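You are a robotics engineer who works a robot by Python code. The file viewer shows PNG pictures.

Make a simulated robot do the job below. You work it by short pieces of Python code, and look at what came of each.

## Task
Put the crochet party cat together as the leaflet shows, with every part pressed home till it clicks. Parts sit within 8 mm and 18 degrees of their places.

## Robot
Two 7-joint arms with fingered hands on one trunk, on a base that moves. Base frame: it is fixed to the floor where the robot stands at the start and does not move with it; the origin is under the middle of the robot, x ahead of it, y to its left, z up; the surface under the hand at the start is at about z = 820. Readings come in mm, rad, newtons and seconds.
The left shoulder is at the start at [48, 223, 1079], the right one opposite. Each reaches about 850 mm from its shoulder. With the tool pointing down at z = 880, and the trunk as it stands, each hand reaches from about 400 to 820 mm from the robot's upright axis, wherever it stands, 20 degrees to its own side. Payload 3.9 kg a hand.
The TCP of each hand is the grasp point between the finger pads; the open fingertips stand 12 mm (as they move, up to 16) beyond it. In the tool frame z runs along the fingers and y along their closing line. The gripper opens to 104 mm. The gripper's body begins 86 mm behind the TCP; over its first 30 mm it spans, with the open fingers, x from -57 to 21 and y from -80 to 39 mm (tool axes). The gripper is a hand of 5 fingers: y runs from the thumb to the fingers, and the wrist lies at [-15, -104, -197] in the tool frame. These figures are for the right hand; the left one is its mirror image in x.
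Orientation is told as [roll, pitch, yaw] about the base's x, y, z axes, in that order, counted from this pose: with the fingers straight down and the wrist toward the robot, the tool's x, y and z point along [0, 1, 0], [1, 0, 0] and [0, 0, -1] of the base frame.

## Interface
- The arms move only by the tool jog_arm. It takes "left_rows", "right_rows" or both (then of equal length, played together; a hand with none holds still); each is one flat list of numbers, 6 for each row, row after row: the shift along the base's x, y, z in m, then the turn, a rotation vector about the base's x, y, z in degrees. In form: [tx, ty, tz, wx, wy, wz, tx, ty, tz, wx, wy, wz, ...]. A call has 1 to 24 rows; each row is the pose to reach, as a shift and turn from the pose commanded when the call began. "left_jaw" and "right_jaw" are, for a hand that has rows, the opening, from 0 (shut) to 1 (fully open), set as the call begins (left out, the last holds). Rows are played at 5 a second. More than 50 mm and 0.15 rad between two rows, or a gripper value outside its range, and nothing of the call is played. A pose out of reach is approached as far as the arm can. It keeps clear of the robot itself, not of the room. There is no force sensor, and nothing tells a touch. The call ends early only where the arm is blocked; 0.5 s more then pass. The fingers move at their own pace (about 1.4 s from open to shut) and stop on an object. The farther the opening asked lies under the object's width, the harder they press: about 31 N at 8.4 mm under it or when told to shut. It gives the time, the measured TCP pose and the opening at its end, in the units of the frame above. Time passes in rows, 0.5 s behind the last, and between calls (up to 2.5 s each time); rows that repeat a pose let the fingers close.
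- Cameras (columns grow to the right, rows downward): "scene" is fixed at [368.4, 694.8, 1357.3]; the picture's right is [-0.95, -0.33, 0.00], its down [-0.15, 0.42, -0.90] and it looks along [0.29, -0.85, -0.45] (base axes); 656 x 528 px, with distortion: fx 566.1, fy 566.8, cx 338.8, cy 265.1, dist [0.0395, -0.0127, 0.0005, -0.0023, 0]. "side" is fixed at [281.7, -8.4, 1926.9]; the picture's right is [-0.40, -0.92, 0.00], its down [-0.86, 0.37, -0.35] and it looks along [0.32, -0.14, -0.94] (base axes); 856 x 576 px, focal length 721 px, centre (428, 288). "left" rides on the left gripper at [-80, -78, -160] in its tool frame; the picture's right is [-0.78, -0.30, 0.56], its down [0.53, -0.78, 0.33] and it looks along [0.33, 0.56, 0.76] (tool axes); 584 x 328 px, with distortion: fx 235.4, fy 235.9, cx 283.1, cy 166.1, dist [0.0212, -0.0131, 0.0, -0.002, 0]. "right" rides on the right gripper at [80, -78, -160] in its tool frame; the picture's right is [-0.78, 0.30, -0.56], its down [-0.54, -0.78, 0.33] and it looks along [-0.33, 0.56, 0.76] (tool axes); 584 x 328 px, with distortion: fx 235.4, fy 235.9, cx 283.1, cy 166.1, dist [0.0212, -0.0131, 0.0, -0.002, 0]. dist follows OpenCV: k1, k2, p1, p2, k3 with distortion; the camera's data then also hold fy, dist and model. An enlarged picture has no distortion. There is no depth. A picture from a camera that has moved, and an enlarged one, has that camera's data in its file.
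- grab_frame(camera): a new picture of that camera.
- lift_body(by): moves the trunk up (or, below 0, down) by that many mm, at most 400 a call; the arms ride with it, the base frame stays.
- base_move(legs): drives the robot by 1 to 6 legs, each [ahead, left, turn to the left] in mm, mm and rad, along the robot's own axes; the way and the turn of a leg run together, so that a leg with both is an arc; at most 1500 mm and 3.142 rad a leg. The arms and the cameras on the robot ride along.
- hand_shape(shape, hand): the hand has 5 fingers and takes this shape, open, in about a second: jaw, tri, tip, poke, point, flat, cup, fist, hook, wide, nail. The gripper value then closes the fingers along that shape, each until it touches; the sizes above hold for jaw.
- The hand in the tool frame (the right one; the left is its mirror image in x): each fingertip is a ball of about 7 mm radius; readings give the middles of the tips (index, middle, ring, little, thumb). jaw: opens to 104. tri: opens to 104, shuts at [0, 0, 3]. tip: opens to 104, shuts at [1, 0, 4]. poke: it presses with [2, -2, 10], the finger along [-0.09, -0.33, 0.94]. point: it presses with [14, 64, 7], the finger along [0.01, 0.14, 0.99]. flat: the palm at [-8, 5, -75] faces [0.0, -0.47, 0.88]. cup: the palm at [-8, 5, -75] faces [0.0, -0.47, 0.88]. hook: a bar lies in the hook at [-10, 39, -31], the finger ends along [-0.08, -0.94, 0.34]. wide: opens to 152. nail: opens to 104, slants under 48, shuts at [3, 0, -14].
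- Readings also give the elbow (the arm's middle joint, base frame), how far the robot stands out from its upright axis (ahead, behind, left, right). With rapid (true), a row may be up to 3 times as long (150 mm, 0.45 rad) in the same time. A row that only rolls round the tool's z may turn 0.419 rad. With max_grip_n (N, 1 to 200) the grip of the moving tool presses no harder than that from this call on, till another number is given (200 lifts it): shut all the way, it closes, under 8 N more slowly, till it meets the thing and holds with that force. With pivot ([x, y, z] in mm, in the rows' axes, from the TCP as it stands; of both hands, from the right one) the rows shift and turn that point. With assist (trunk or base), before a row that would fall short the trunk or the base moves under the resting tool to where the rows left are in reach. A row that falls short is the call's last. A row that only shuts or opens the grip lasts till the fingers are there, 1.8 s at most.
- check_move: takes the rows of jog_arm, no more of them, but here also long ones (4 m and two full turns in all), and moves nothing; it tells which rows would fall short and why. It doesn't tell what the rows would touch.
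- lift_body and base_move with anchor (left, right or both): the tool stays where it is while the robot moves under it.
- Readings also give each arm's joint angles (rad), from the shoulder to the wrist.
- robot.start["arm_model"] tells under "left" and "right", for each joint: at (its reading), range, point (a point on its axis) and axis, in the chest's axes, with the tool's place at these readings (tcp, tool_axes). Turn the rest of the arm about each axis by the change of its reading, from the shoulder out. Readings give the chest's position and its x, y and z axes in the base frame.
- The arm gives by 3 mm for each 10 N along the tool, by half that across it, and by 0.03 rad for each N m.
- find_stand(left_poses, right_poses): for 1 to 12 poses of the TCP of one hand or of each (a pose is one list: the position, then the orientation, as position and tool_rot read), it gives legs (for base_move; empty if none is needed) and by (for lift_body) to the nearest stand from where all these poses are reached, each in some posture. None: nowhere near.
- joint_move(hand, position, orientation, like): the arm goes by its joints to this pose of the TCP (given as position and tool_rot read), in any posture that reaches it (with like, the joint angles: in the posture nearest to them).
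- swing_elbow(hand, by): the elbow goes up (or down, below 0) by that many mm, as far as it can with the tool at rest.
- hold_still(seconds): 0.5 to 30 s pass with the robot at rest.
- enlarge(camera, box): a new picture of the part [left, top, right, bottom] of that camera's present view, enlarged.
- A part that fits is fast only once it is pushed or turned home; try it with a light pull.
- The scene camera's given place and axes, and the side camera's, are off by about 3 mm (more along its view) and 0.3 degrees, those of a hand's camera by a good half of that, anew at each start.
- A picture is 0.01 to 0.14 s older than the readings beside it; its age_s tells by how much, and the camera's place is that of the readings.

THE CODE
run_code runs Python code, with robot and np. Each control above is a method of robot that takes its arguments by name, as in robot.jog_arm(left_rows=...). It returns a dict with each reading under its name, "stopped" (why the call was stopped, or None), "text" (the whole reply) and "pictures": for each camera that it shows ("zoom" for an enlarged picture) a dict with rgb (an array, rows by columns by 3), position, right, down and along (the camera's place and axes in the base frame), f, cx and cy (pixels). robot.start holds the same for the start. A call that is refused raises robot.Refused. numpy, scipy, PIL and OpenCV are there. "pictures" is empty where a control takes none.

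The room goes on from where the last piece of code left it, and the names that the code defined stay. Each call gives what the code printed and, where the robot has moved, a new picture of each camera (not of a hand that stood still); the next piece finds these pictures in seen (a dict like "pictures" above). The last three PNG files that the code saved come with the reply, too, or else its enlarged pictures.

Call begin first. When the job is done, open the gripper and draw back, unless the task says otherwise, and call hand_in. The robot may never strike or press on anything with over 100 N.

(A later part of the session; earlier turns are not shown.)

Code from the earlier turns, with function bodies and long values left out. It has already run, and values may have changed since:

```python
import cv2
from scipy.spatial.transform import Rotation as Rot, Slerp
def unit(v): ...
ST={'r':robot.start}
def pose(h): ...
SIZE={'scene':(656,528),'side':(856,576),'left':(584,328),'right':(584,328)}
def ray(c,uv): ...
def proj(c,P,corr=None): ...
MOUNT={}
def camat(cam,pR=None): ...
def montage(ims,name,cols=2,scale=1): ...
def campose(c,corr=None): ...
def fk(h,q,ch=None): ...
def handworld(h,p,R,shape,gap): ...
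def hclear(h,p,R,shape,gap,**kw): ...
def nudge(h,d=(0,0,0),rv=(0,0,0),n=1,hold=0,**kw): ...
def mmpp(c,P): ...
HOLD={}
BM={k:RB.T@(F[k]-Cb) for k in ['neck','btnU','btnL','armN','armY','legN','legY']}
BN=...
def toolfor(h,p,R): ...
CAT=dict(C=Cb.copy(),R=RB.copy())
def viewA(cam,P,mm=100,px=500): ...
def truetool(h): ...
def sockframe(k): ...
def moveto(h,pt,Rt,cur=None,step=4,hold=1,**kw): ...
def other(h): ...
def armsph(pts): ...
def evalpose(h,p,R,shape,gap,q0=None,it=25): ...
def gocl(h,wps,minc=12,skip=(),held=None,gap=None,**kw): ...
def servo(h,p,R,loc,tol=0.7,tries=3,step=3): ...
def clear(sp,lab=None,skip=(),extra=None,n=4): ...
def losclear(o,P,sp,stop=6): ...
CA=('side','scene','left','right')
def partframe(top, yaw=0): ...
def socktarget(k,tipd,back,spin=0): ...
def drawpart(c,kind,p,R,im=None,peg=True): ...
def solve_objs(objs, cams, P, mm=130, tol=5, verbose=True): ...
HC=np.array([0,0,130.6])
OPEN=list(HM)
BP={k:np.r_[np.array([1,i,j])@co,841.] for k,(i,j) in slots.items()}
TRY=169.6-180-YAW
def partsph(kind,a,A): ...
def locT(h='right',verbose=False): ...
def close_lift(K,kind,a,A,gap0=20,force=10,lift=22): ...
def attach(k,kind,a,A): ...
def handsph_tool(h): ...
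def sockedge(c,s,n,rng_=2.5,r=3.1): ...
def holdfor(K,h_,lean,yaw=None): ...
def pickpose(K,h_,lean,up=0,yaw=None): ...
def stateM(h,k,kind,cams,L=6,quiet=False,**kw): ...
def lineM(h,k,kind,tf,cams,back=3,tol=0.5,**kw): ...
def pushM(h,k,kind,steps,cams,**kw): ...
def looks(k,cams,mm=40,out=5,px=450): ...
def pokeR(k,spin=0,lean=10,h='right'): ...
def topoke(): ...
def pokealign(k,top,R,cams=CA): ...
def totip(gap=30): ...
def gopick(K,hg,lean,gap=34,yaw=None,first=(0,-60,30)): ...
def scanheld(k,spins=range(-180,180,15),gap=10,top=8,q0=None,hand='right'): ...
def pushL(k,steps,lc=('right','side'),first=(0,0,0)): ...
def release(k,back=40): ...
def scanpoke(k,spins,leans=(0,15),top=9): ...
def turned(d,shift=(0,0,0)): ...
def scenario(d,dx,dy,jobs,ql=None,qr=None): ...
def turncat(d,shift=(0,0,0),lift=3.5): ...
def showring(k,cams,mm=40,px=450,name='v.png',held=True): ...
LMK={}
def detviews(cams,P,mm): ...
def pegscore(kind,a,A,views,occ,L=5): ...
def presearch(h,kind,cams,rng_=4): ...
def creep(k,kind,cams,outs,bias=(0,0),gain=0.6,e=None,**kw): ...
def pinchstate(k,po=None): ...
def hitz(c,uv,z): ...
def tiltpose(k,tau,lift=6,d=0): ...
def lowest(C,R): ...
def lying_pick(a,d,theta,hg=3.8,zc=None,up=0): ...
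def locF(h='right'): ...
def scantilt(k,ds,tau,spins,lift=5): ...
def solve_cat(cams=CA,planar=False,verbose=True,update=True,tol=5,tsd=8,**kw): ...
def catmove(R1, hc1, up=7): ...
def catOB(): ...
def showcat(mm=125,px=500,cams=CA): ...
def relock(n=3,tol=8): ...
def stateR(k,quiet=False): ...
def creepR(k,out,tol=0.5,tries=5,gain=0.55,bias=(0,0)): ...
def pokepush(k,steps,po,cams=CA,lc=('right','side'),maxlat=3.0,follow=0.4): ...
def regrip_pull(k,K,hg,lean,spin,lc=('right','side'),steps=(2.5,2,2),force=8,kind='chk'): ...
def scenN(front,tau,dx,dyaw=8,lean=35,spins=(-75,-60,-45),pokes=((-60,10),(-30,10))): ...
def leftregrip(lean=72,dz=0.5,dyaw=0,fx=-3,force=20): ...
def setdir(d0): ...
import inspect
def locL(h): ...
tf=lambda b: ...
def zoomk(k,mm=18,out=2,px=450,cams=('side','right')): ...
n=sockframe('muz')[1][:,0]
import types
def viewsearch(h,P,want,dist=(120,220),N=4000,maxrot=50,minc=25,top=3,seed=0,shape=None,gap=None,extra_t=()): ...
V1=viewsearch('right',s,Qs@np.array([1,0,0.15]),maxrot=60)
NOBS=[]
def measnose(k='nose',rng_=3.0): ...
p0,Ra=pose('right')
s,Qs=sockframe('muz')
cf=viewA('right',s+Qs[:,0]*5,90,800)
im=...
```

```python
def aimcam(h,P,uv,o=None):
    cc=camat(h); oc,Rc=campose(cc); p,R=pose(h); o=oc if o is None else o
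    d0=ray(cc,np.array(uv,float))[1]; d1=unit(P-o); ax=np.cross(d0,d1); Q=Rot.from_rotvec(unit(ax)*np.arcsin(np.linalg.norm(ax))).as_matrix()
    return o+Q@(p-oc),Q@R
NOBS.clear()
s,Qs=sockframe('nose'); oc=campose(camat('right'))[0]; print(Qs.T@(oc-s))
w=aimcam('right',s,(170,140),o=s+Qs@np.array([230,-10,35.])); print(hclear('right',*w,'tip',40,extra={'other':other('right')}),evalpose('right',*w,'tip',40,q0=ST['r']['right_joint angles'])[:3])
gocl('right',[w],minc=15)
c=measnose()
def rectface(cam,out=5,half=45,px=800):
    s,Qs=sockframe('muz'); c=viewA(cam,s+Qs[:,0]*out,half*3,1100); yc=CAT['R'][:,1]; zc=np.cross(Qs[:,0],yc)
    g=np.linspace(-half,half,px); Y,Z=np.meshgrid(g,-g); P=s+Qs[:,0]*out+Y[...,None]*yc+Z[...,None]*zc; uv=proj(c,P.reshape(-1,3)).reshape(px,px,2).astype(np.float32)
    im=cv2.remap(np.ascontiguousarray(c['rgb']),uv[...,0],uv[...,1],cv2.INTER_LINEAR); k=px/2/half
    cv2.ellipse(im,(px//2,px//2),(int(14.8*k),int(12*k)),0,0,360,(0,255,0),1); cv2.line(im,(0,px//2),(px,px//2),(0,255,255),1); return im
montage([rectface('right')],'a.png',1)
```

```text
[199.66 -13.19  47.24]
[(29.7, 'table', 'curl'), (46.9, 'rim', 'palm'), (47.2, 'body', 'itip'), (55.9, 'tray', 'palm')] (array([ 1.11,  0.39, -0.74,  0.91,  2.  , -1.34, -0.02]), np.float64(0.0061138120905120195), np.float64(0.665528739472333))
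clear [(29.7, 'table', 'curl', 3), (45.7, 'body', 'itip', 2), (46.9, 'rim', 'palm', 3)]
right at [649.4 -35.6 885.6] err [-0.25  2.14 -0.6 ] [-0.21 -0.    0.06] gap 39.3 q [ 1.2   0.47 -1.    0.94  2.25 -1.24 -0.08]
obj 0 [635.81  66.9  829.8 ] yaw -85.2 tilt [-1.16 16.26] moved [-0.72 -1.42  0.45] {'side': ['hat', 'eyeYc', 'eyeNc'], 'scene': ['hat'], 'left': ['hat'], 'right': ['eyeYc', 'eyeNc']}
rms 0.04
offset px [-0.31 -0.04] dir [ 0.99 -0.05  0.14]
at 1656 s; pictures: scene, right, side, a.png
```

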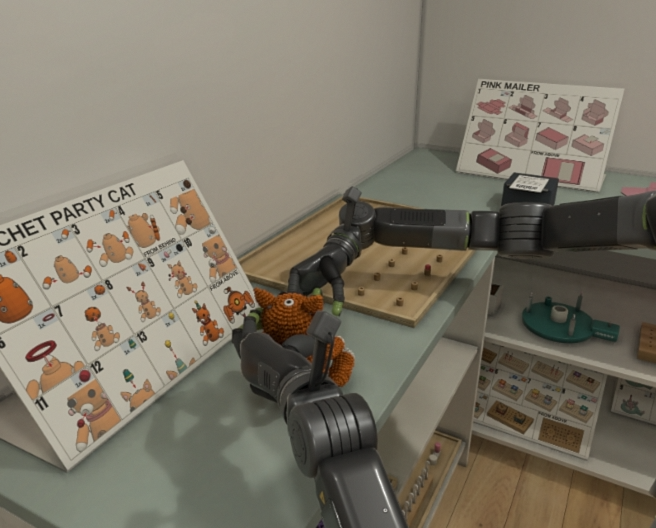

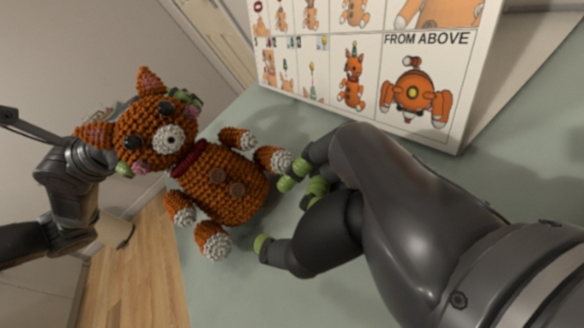

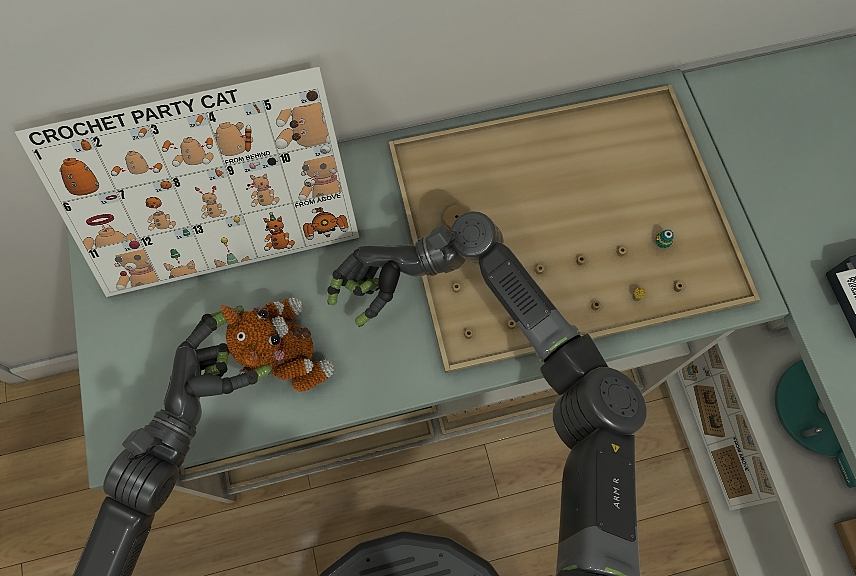

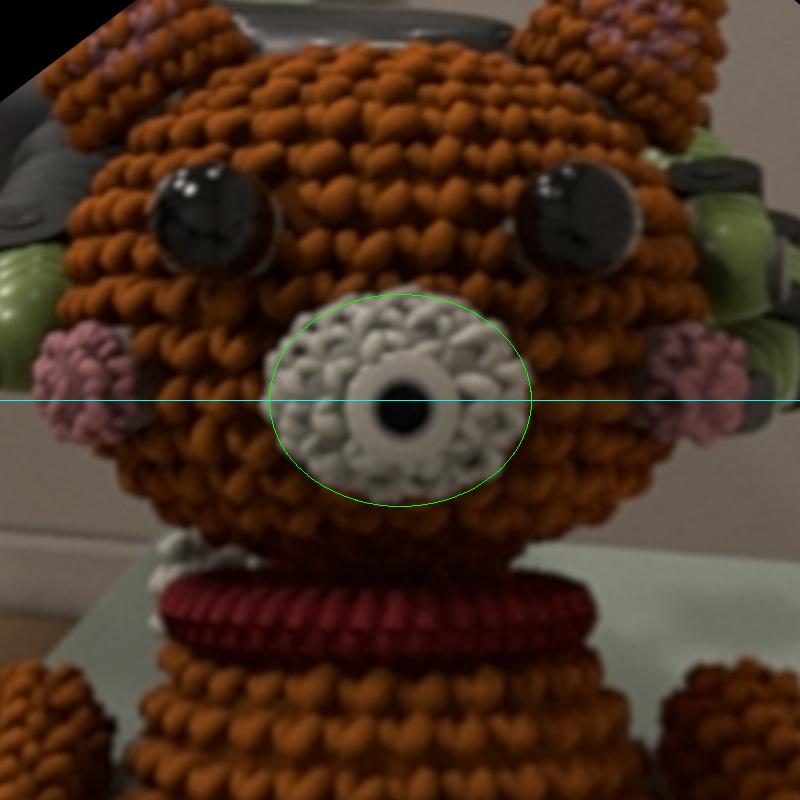

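```python
s,Qs=sockframe('nose')
pI,RI=toolfor('right',*socktarget('muz',9.3,45,-90))
p0,Ra=pose('right')
gocl('right',[(p0+[0,-20,70],Ra),(pI,RI)],minc=15); c=measnose()
w=aimcam('right',s,(220,150),o=s+Qs@np.array([120,-160,70.])); print(hclear('right',*w,'tip',40,extra={'other':other('right')}),evalpose('right',*w,'tip',40,q0=ST['r']['right_joint angles'])[:3])
w2=aimcam('right',s,(130,90),o=s+Qs@np.array([130,-170,70.])); print(hclear('right',*w2,'tip',40,extra={'other':other('right')}),evalpose('right',*w2,'tip',40,q0=ST['r']['right_joint angles'])[:3])
```

```text
clear [(41.4, 'body', 'itip', 8), (47.6, 'table', 'curl', 0), (61.2, 'rim', 'palm', 0)]
right at [640.4   6.2 964.8] err [1.03 0.15 0.34] [ 0.26 -0.32  0.17] gap 39.3 q [ 1.43  0.74 -1.28  1.68  1.63 -0.67  0.89]
obj 0 [636.58  68.65 829.25] yaw -85.2 tilt [-1.39 15.61] moved [-0.09  0.47 -0.2 ] {'side': ['hat', 'eyeYc', 'eyeNc'], 'scene': ['hat'], 'left': ['hat'], 'right': ['hat', 'eyeYc', 'eyeNc']}
rms 0.07
offset px [0.1 0.2] dir [ 0.66 -0.34  0.67]
[(24.5, 'body', 'ttip'), (70.4, 'table', 'curl'), (87.1, 'other', 'ttip'), (93.1, 'rim', 'wrist')] (array([ 0.98,  0.82, -1.08,  1.98,  0.62, -0.47,  1.55]), np.float64(0.0008971369652885265), np.float64(0.531759483278976))
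[(46.8, 'table', 'ttip'), (47.0, 'rim', 'curl'), (55.0, 'tray', 'curl'), (62.6, 'body', 'ttip')] (array([ 1.15,  0.98, -1.25,  2.13,  0.65, -0.79,  1.72]), np.float64(0.002625265464086227), np.float64(0.3797771387534068))
at 1658 s; pictures: scene, right, side, 6734_zoom.png, 6735_zoom.png, 6736_zoom.png
```

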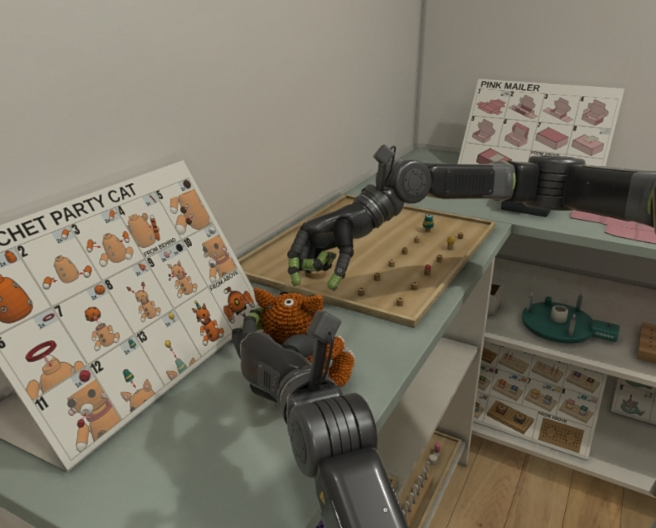

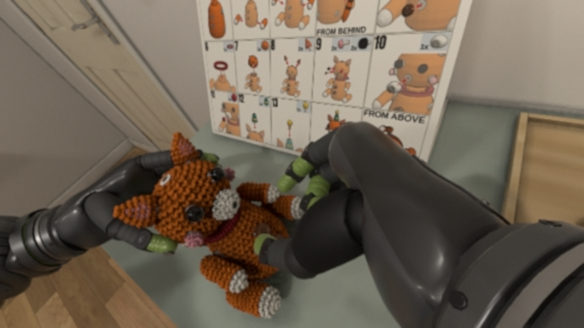

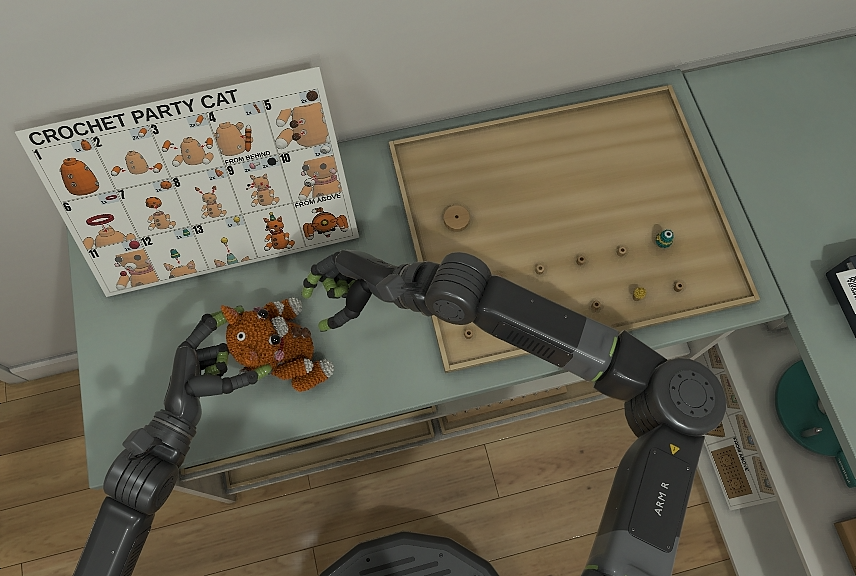

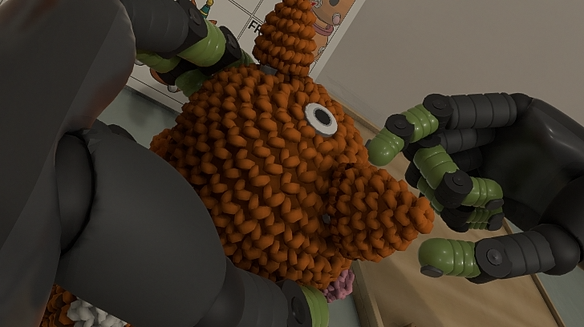

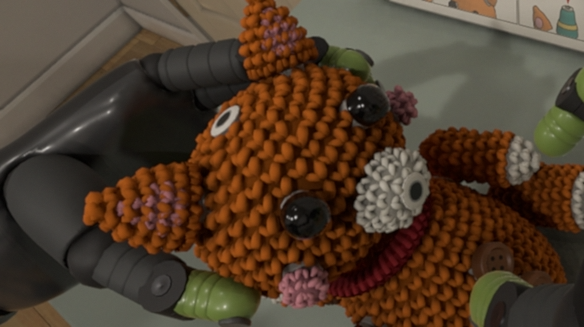

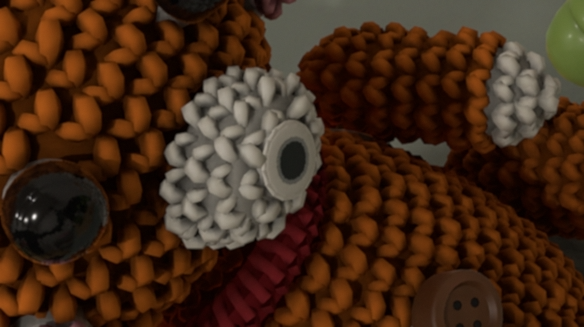

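```python
A_=np.zeros((3,3)); b_=np.zeros(3)
for o,d in NOBS: M=np.eye(3)-np.outer(d,d); A_+=M; b_+=M@o
Pn=np.linalg.solve(A_,b_); print(Pn,BM['nose']); BM['nose']=(Pn+BM['nose'])/2; OPEN.append('nose')
K='nose'; KIND='nose'; hg=4.6; lean=30
HOLD['right']=holdfor(K,hg,lean); scanheld('nose',(0,),gap=10)
t,Q=HOLD['right']; a,A=socktarget('nose',9.3,-9.3,0); R=A@Q.T; p=a-R@t; print(hclear('right',p,R,'tip',10))
pp,Rp=pickpose(K,hg,lean,0); print(evalpose('right',pp,Rp,'tip',34)[:3],hclear('right',pp,Rp,'tip',30,skip=('nose',)))
gopick(K,hg,lean,gap=30)
```

```text
[ 49.44  -0.11 119.05] [ 48.93   0.15 118.85]
nose 0 0.82 (10.9, 'body', 'itip') other(open) 50.2 (158.0, 'rim') [ 1.3  0.6 -1.2  1.7  1.4 -0.7  1. ] [-0.07  0.79 -0.61] {'side': 4.8, 'right': 3.1}
[(-1.2, 'body', 'itip'), (120.5, 'table', 'curl'), (159.6, 'leaflet', 'curl'), (171.2, 'rim', 'palm')]
(array([ 1.42,  1.14, -1.49,  2.05,  0.59, -1.47,  0.84]), np.float64(0.0016156297501780366), np.float64(0.4655126603647055)) [(11.0, 'tray', 'itip'), (15.1, 'rim', 'ttip'), (17.5, 'table', 'itip'), (41.4, 'muz', 'itip')]
right gap 31.8 [[-0.1, 19.7, 4.1], [-7.6, -3.1, -47.5], [-25.0, -6.7, -56.2], [-36.5, -7.7, -62.2], [-0.1, -21.4, 1.7]]
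clear [(25.5, 'nose', 'itip', 24), (36.7, 'rim', 'ttip', 24), (41.0, 'tray', 'itip', 24)]
right at [ 525.6 -331.2  882.1] err [ 0.37 -1.22 -3.12] [-0.06 -0.16 -0.14] gap 31.8 q [ 1.67  1.15 -1.67  2.08  0.7  -1.48  0.86]
servo right err(tool) [-0.51 -0.1   0.26]
at 1667 s; pictures: scene, right, side, b.png
```

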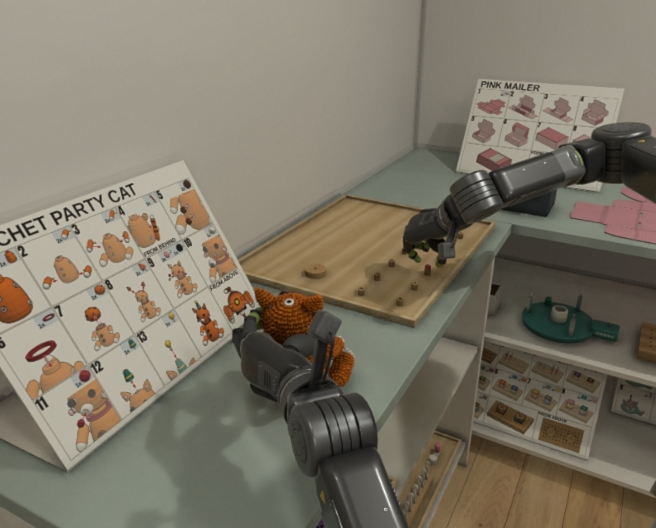

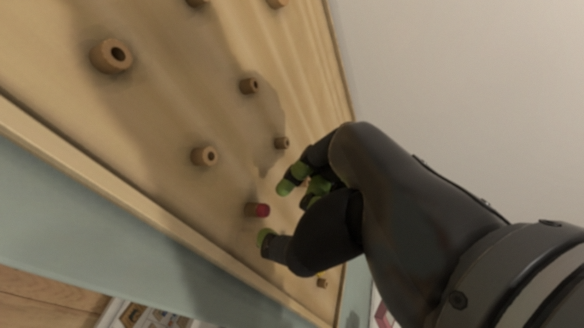

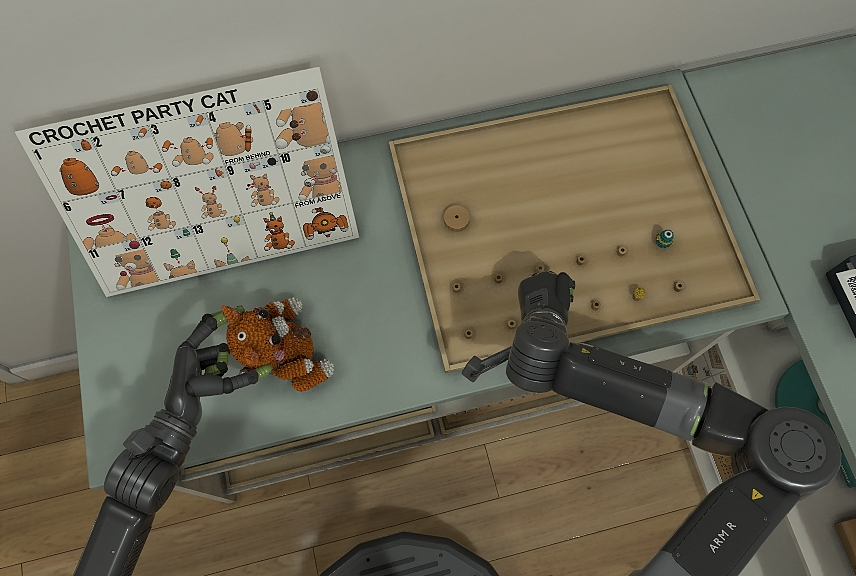

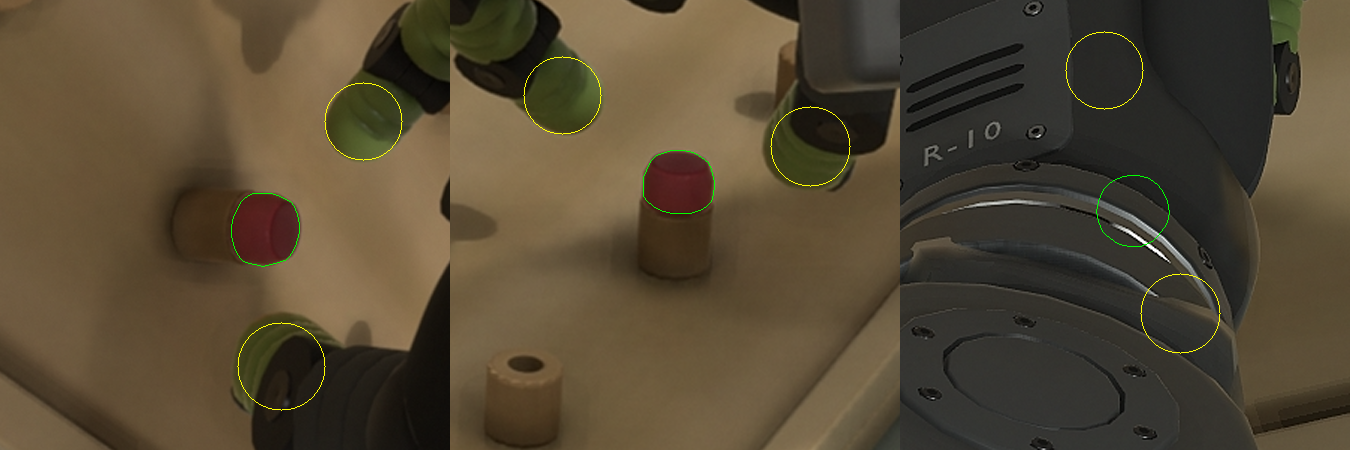

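```python
servo('right',*pickpose(K,hg,lean,0),locT)
close_lift(K,'nose',*partframe(BP[K],TRY),gap0=20,force=12)
```

```text
servo right err(tool) [1.21 0.59 0.43]
right gap 19.4 [[1.4, 14.0, 4.3], [-9.4, -4.3, -49.0], [-24.5, -6.9, -57.2], [-35.3, -8.0, -63.2], [-0.1, -16.0, 2.1]]
right gap 12.3 [[1.7, 11.2, 4.5], [-9.0, -3.4, -52.3], [-24.5, -6.8, -60.4], [-36.4, -7.3, -66.0], [0.0, -12.0, 1.5]]
right gap 11.2 [[1.6, 10.6, 2.5], [-8.0, -2.8, -57.4], [-25.2, -7.3, -63.6], [-35.5, -6.6, -68.8], [0.3, -10.4, 2.5]]
[ 3.94 -0.37  7.78] [ 0.51 -0.    0.86]
11.0
at 1676 s; pictures: scene, right, side, b.png
```

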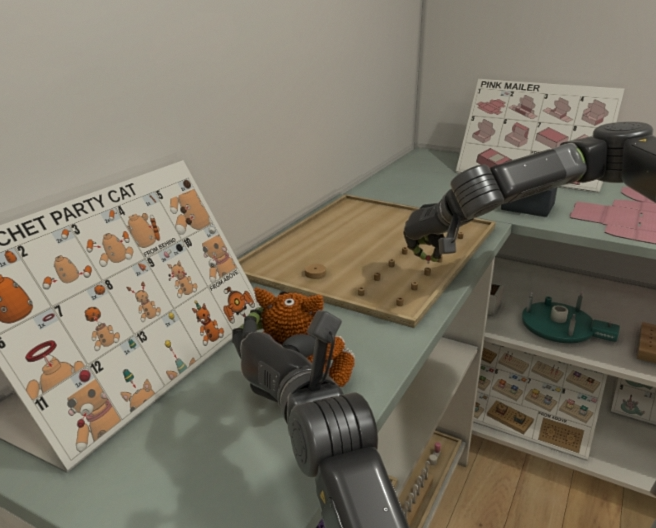

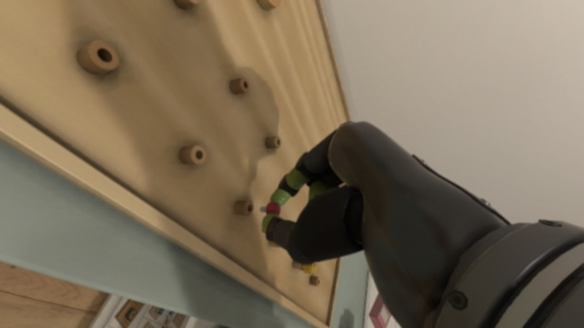

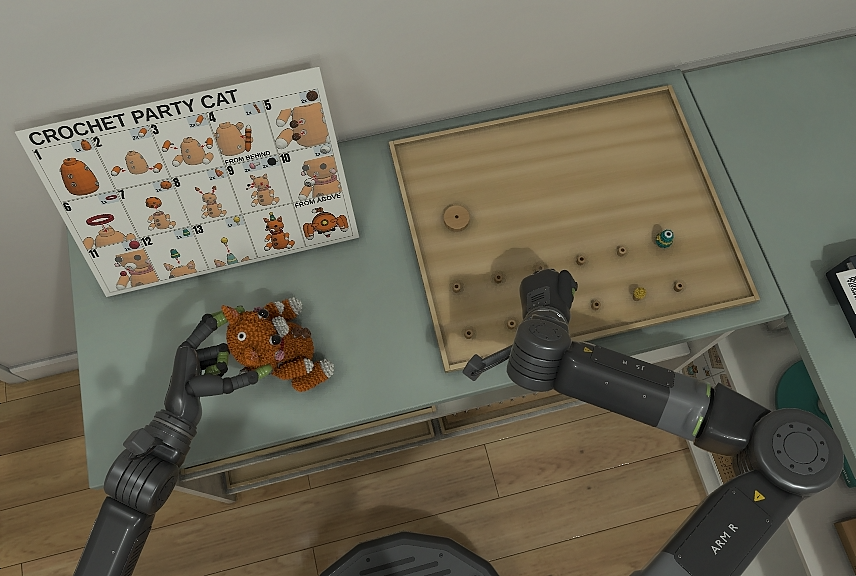

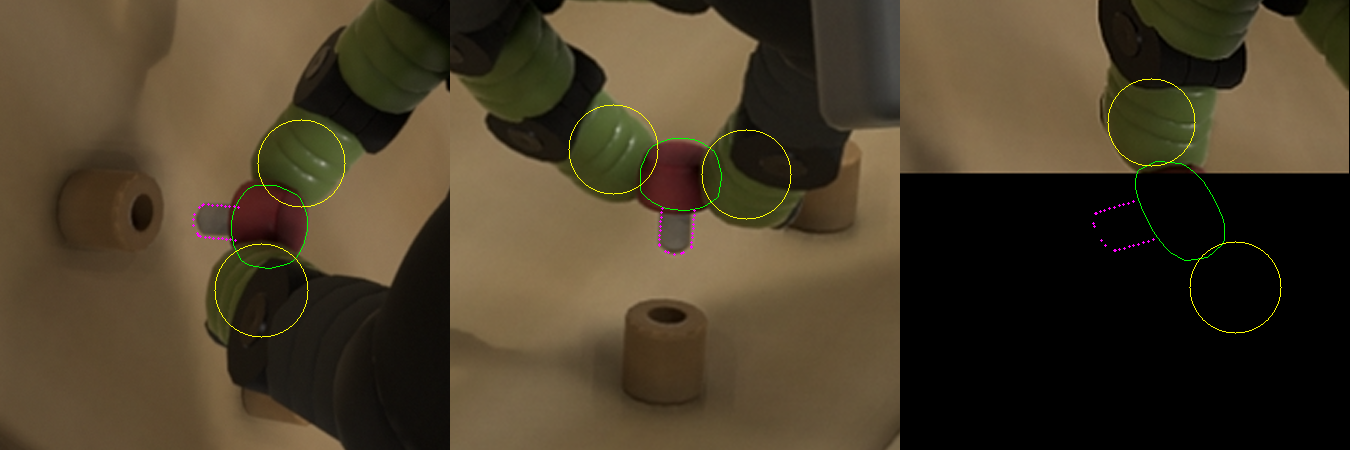

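```python
KS='nose'; SPIN=0; KIND='nose'
t,Q=HOLD['right']; heldsp=partsph('nose',t,Q)
tf=lambda b:socktarget(KS,9.3,b,SPIN)
p0,Ra=pose('right'); p1,R1=toolfor('right',*tf(100)); p2,R2=toolfor('right',*tf(26))
gocl('right',[(p0+[0,0,90],Ra),(p1+[0,0,20],R1),(p2,R2)],held=heldsp,minc=15)
solve_cat(CA)
presearch('right','nose',('side','scene','right'),rng_=2.4)
e,an=stateM('right','nose','nose',('side','scene','right'),ws=1.0,wd=6)
```

```text
clear [(33.2, 'body', 'held', 23), (37.8, 'nose', 'held', 0), (51.3, 'tray', 'held', 0)]
right at [638.3   9.7 959.2] err [3.45 0.86 4.18] [-0.01 -0.03  0.17] gap 10.0 q [ 1.44  0.75 -1.31  1.7   1.58 -0.63  0.93]
obj 0 [636.42  68.07 829.51] yaw -85.4 tilt [-1.39 15.84] moved [-0.59 -0.4   0.2 ] {'side': ['hat', 'eyeYc', 'eyeNc'], 'scene': ['hat'], 'left': ['hat'], 'right': ['hat', 'eyeYc', 'eyeNc', 'nose']}
rms 0.06
presearch [ 0.04 -0.8 ] 0.136 [1.2 0.  0.6]
nose out/side/up [26.09 -1.5  -3.18] ang [ 1.18 -0.56] | in hand: origin [4.95 0.6  6.8 ] dir [0.49 0.03 0.87] gap 10.0 | head [633.39 104.09 955.02]
at 1681 s; pictures: scene, right, side, fit.png
```

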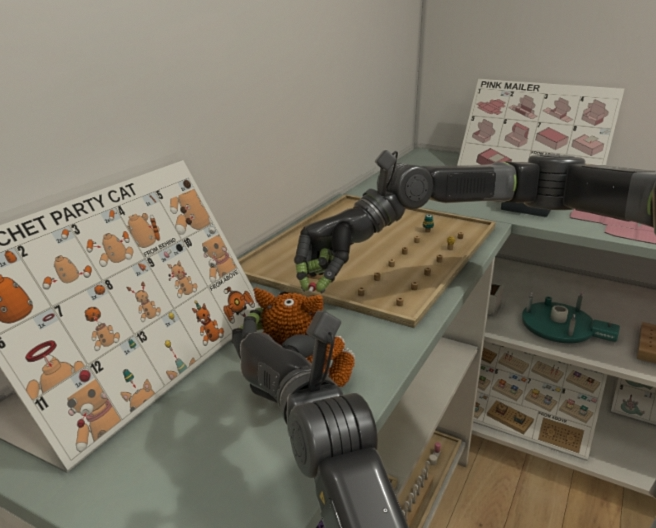

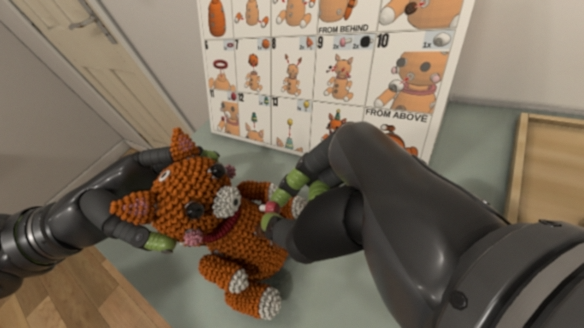

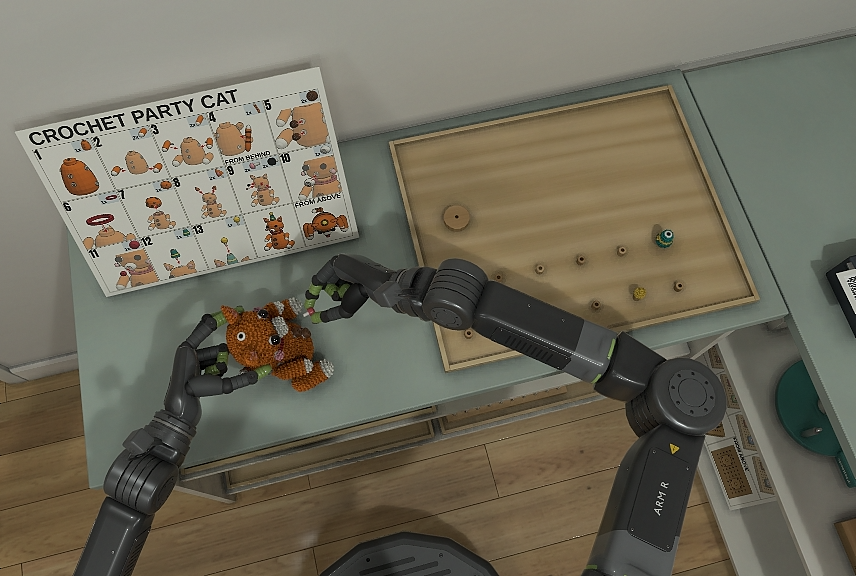

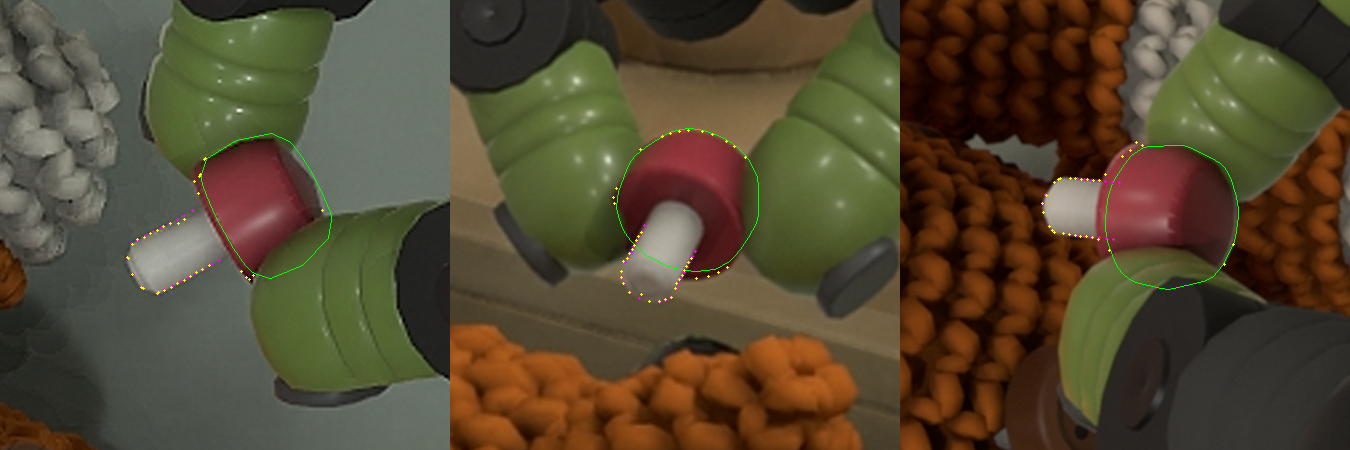

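```python
moveto('right',*toolfor('right',*tf(10)),step=4,hold=2)
e=creepR('nose',6); OPEN.remove('nose'); e=creepR('nose',2.2); showring('nose',('side','right'),mm=24,px=650); print(ST['r']['right_fingertips'])
```

```text
nose e [11.22  2.79  1.49] ang [ 0.13 -0.29] head [633.24 104.34 954.89] gap 10.5
nose e [7.52 0.84 1.64] ang [ 0.16 -0.3 ] head [633.33 104.37 954.89] gap 10.5
nose e [5.12 1.09 0.01] ang [-0.48  0.24] head [633.45 104.11 955.04] gap 10.5
nose e [ 5.    1.24 -0.12] ang [-0.37  0.37] head [633.27 104.05 955.09] gap 10.5
nose e [ 6.27 -0.96  0.35] ang [ 0.02 -0.11] head [633.3  104.24 954.92] gap 10.5
nose e [ 5.64 -0.21  0.27] ang [-0.01 -0.16] head [633.34 104.32 954.91] gap 10.5
nose e [ 5.92 -0.42  0.5 ] ang [ 0.03 -0.25] head [633.36 104.35 954.87] gap 10.5
nose e [ 2.96 -0.12  1.73] ang [ 0.1 -0.2] head [633.28 104.28 954.89] gap 10.5
nose e [ 1.61  0.64 -0.52] ang [-0.   -0.03] head [633.31 104.31 954.93] gap 10.5
nose e [ 2.85  0.56 -0.21] ang [ 0.08 -0.21] head [633.23 104.29 954.91] gap 10.5
nose e [ 2.79 -1.07 -0.18] ang [ 0.13 -0.15] head [633.31 104.31 954.94] gap 10.5
nose e [ 2.27  0.01 -0.24] ang [-0.02 -0.24] head [633.27 104.28 954.96] gap 10.5
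[[1.1, 10.4, 3.9], [-8.4, -2.1, -59.7], [-25.3, -3.9, -65.0], [-37.0, -6.3, -70.4], [1.5, -11.3, 1.9]]
at 1690 s; pictures: scene, right, side, v.png
```

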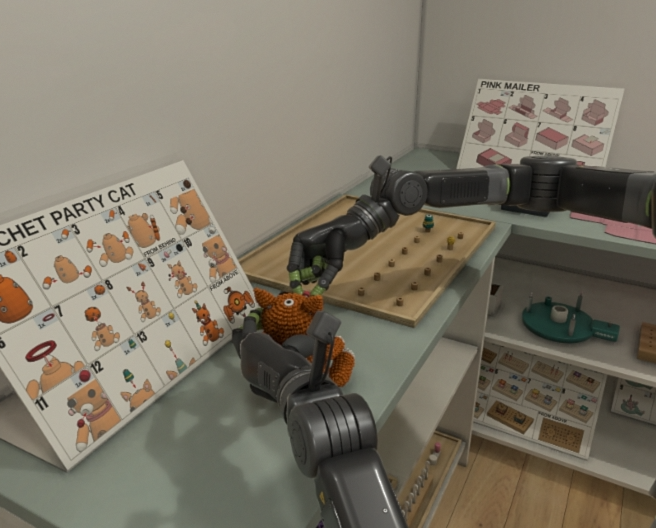

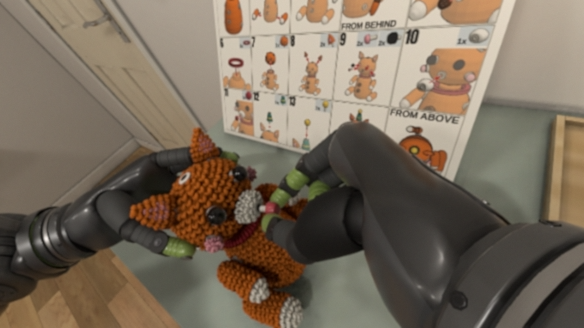

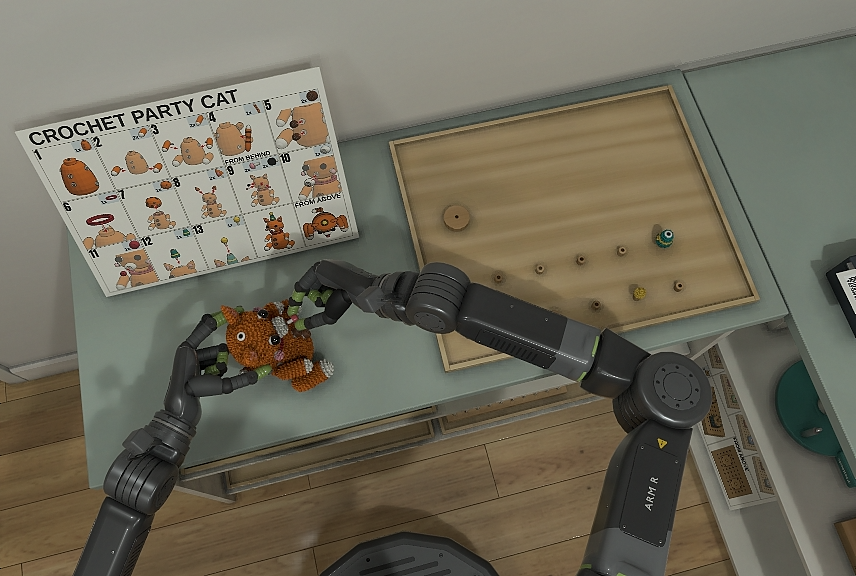

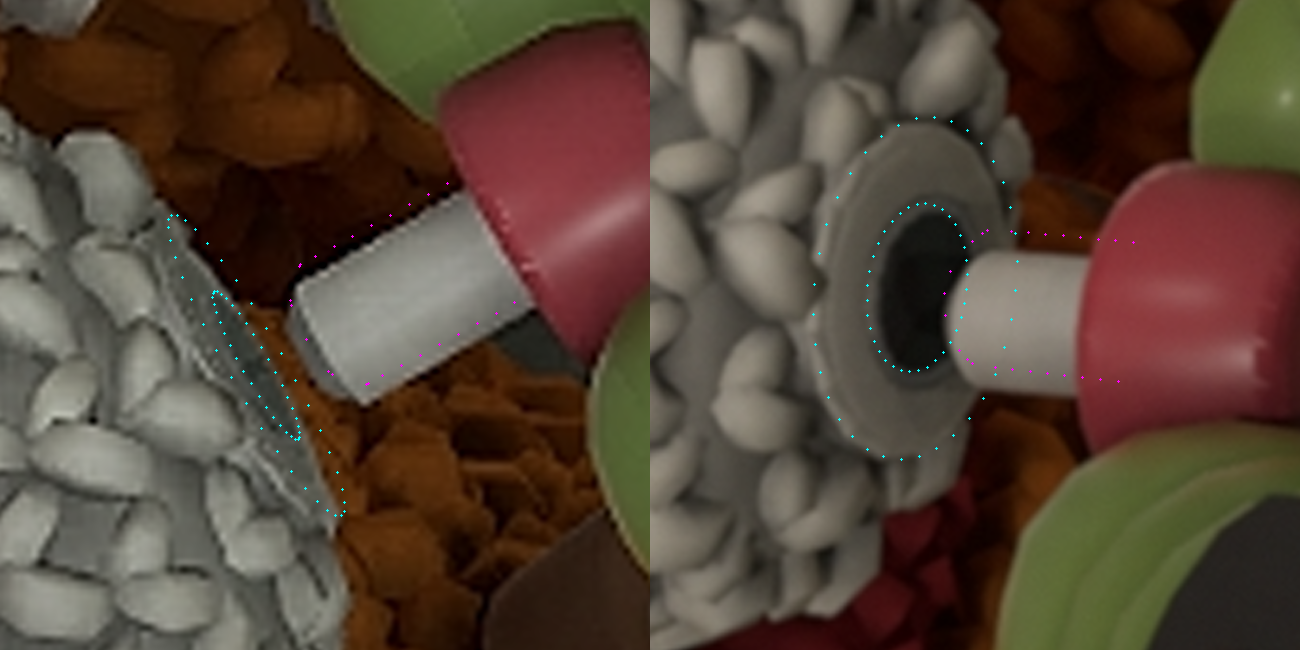

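```python
s,Qs=sockframe('nose'); p,R=truetool('right'); t,Q=HOLD['right']; HOLD['right']=(t+R.T@Qs@np.array([0,-0.55,0]),Q)
ims=[]; h0=CAT['C']+CAT['R']@HC
for i,st in enumerate((2,2)):
    nudge('right',Qs@np.array([-st,0.55 if i==0 else 0,0.3 if i==0 else 0]),n=2,hold=2); e=stateR('nose'); ims+=zoomk('nose',mm=22,out=4)
montage(ims,'v.png',2)
```

```text
nose e [ 0.15  0.1  -0.27] ang [-0.01 -0.17] head [633.32 104.37 954.92] gap 10.5
nose e [-2.1   0.15 -0.86] ang [-0.22  0.03] head [633.22 104.27 954.95] gap 10.5
at 1692 s; pictures: scene, right, side, v.png
```

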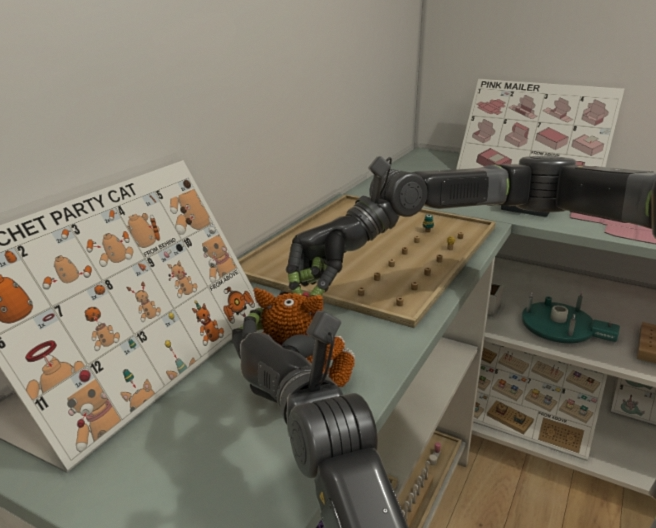

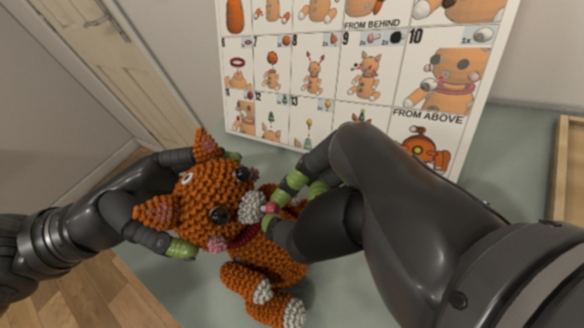

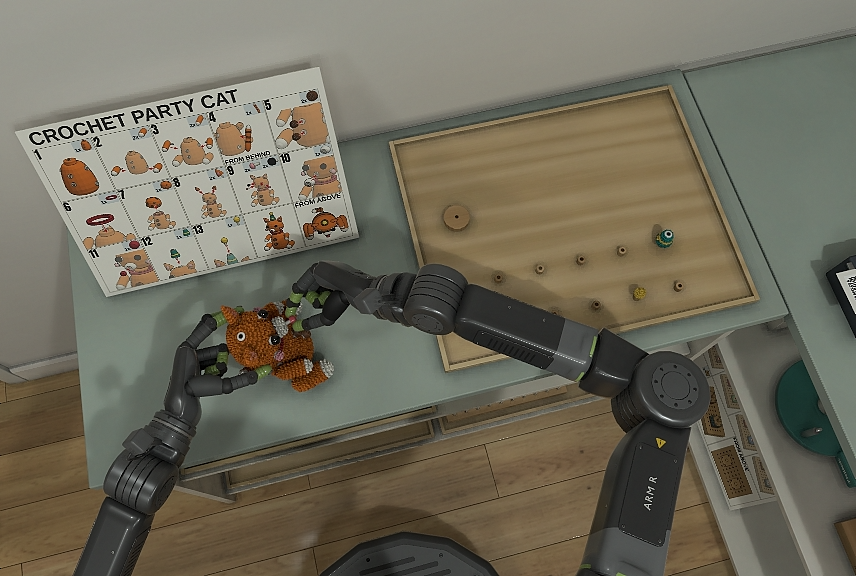

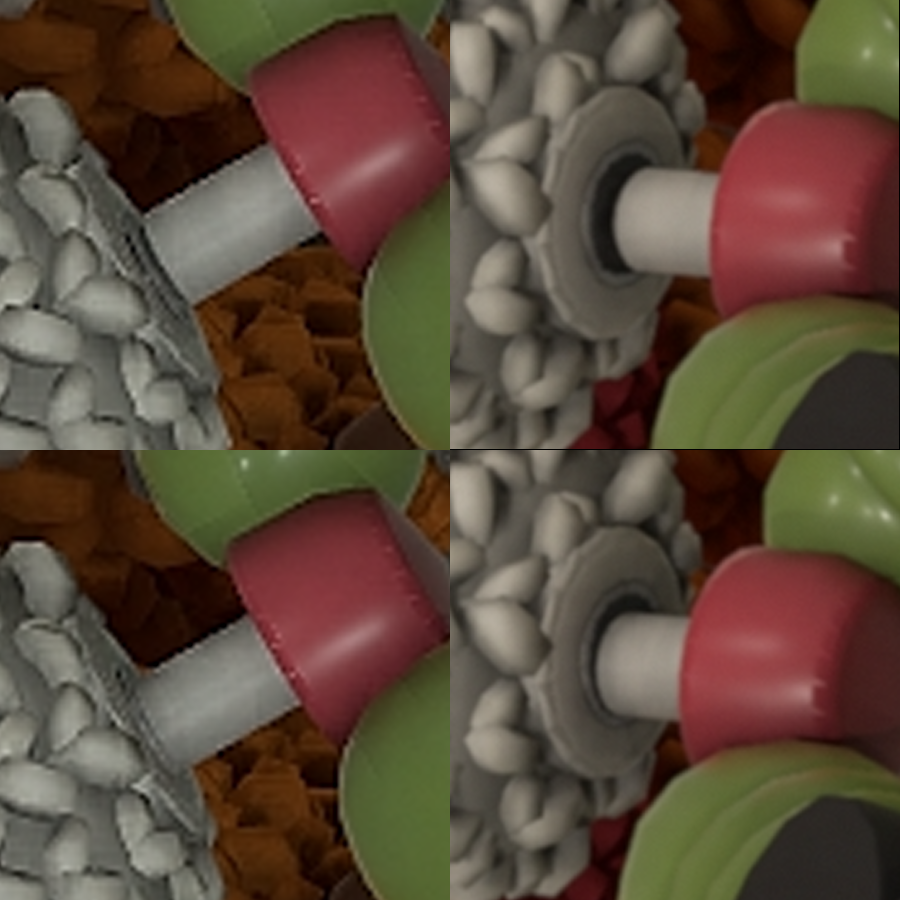

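```python
pushL('nose',(2,2,2,2),first=(0,0,0.4)); print(ST['r']['right_fingertips'])
```

```text
2 e(rigid) [-3.89  0.08 -0.39] head [633.21 104.36 954.94] gap 10.5
4 e(rigid) [-5.48  0.27  0.02] head [633.44 104.46 954.91] gap 10.5
6 e(rigid) [-6.62 -0.37  0.51] head [633.27 104.8  954.73] gap 10.9
8 e(rigid) [-8.05 -0.09  0.38] head [633.38 105.36 954.76] gap 11.2
[[1.1, 10.4, 3.9], [-8.4, -2.1, -59.7], [-24.3, -4.5, -65.0], [-37.0, -6.3, -70.4], [1.0, -12.3, 2.6]]
at 1696 s; pictures: scene, right, side, v.png
```

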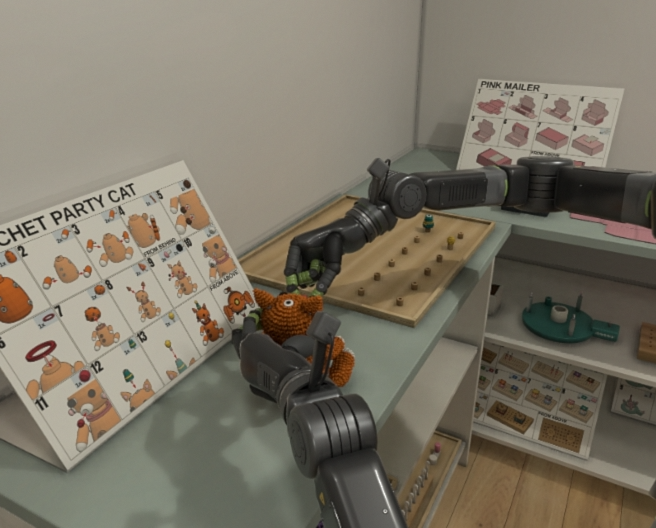

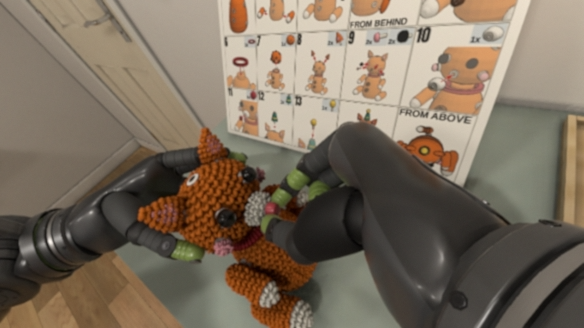

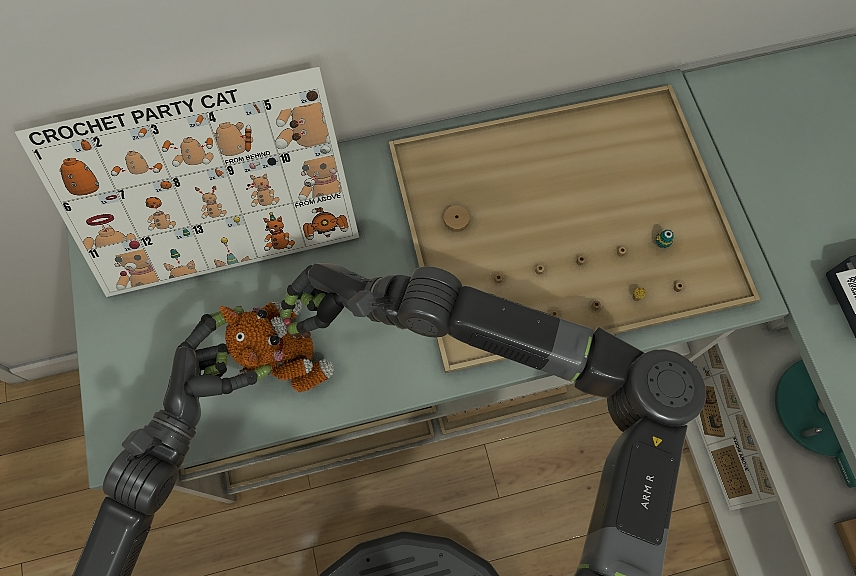

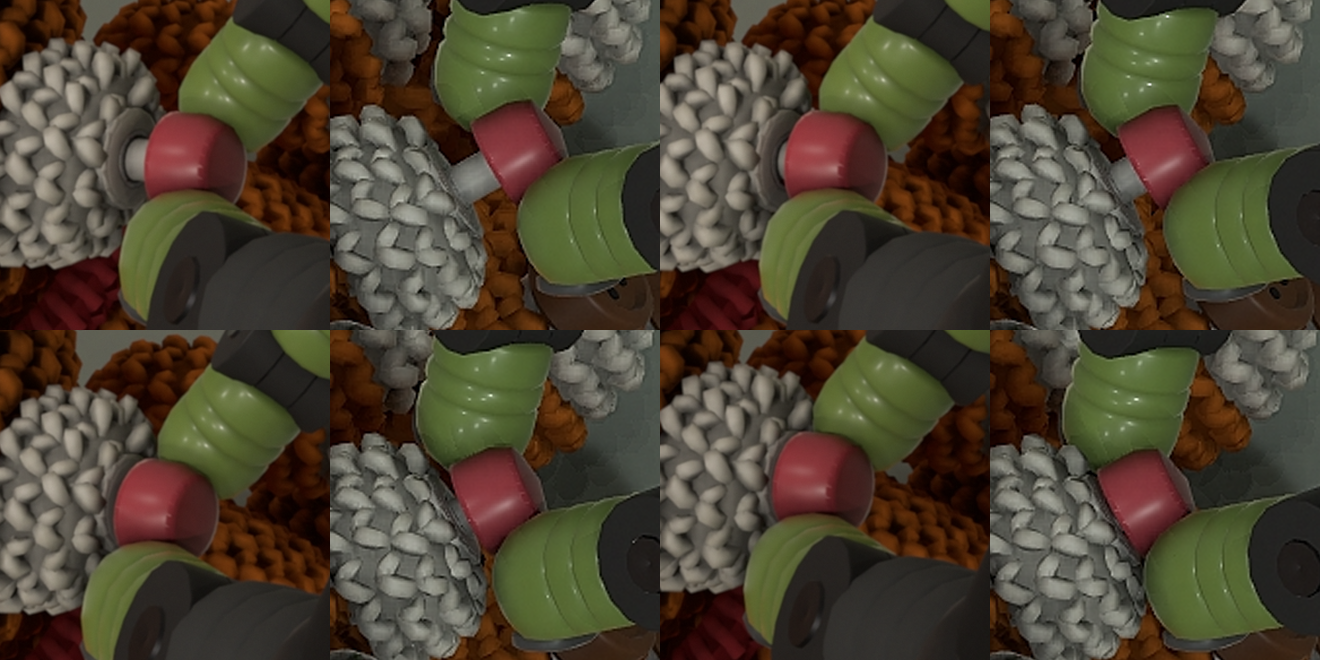

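```python
def pressF(k,steps,cams=('right','side'),follow=0.45,mm=30,out=4,px=330):
    n=sockframe(k)[1][:,0]; ims=[]; tot=0; R0_=CAT['R'].copy()
    for st in steps:
        nudge('right',-n*st,n=max(1,int(abs(st)/1.3)),hold=2); tot+=st
        CAT['C']=CAT['C']-n*st*follow; solve_cat(CA,verbose=False); p,R=truetool('right'); t,Q=HOLD['right']; s,Q2=sockframe(k); f=ST['r']['right_fingertips']
        print(tot,'e(rigid)',Q2.T@(p+R@(t+Q[:,1]*9.3)-s),'head',CAT['C']+CAT['R']@HC,'gap',ST['r']['right_finger_gap'],f[0],f[4],len(ST['obs']))
        ims+=looks(k,cams,mm=mm,out=out,px=px)
    montage(ims,'v.png',4); return tot
tot=pressF('nose',(2,2,2,2))
```

```text
2 e(rigid) [-8.19  0.05  0.08] head [633.05 105.85 954.78] gap 10.9 [1.1, 10.4, 3.9] [1.2, -10.9, 1.7] 8
4 e(rigid) [-8.87  0.51 -0.05] head [633.34 106.89 954.67] gap 9.9 [1.1, 10.4, 3.9] [1.2, -10.9, 1.7] 8
6 e(rigid) [-8.6   0.3   0.17] head [633.31 107.47 954.67] gap 9.9 [1.1, 10.4, 3.9] [1.2, -10.9, 1.7] 8
8 e(rigid) [-10.75   2.68   0.26] head [633.84 108.48 954.58] gap 9.9 [1.1, 10.4, 3.9] [1.2, -10.9, 1.7] 7
at 1698 s; pictures: scene, right, side, v.png
```

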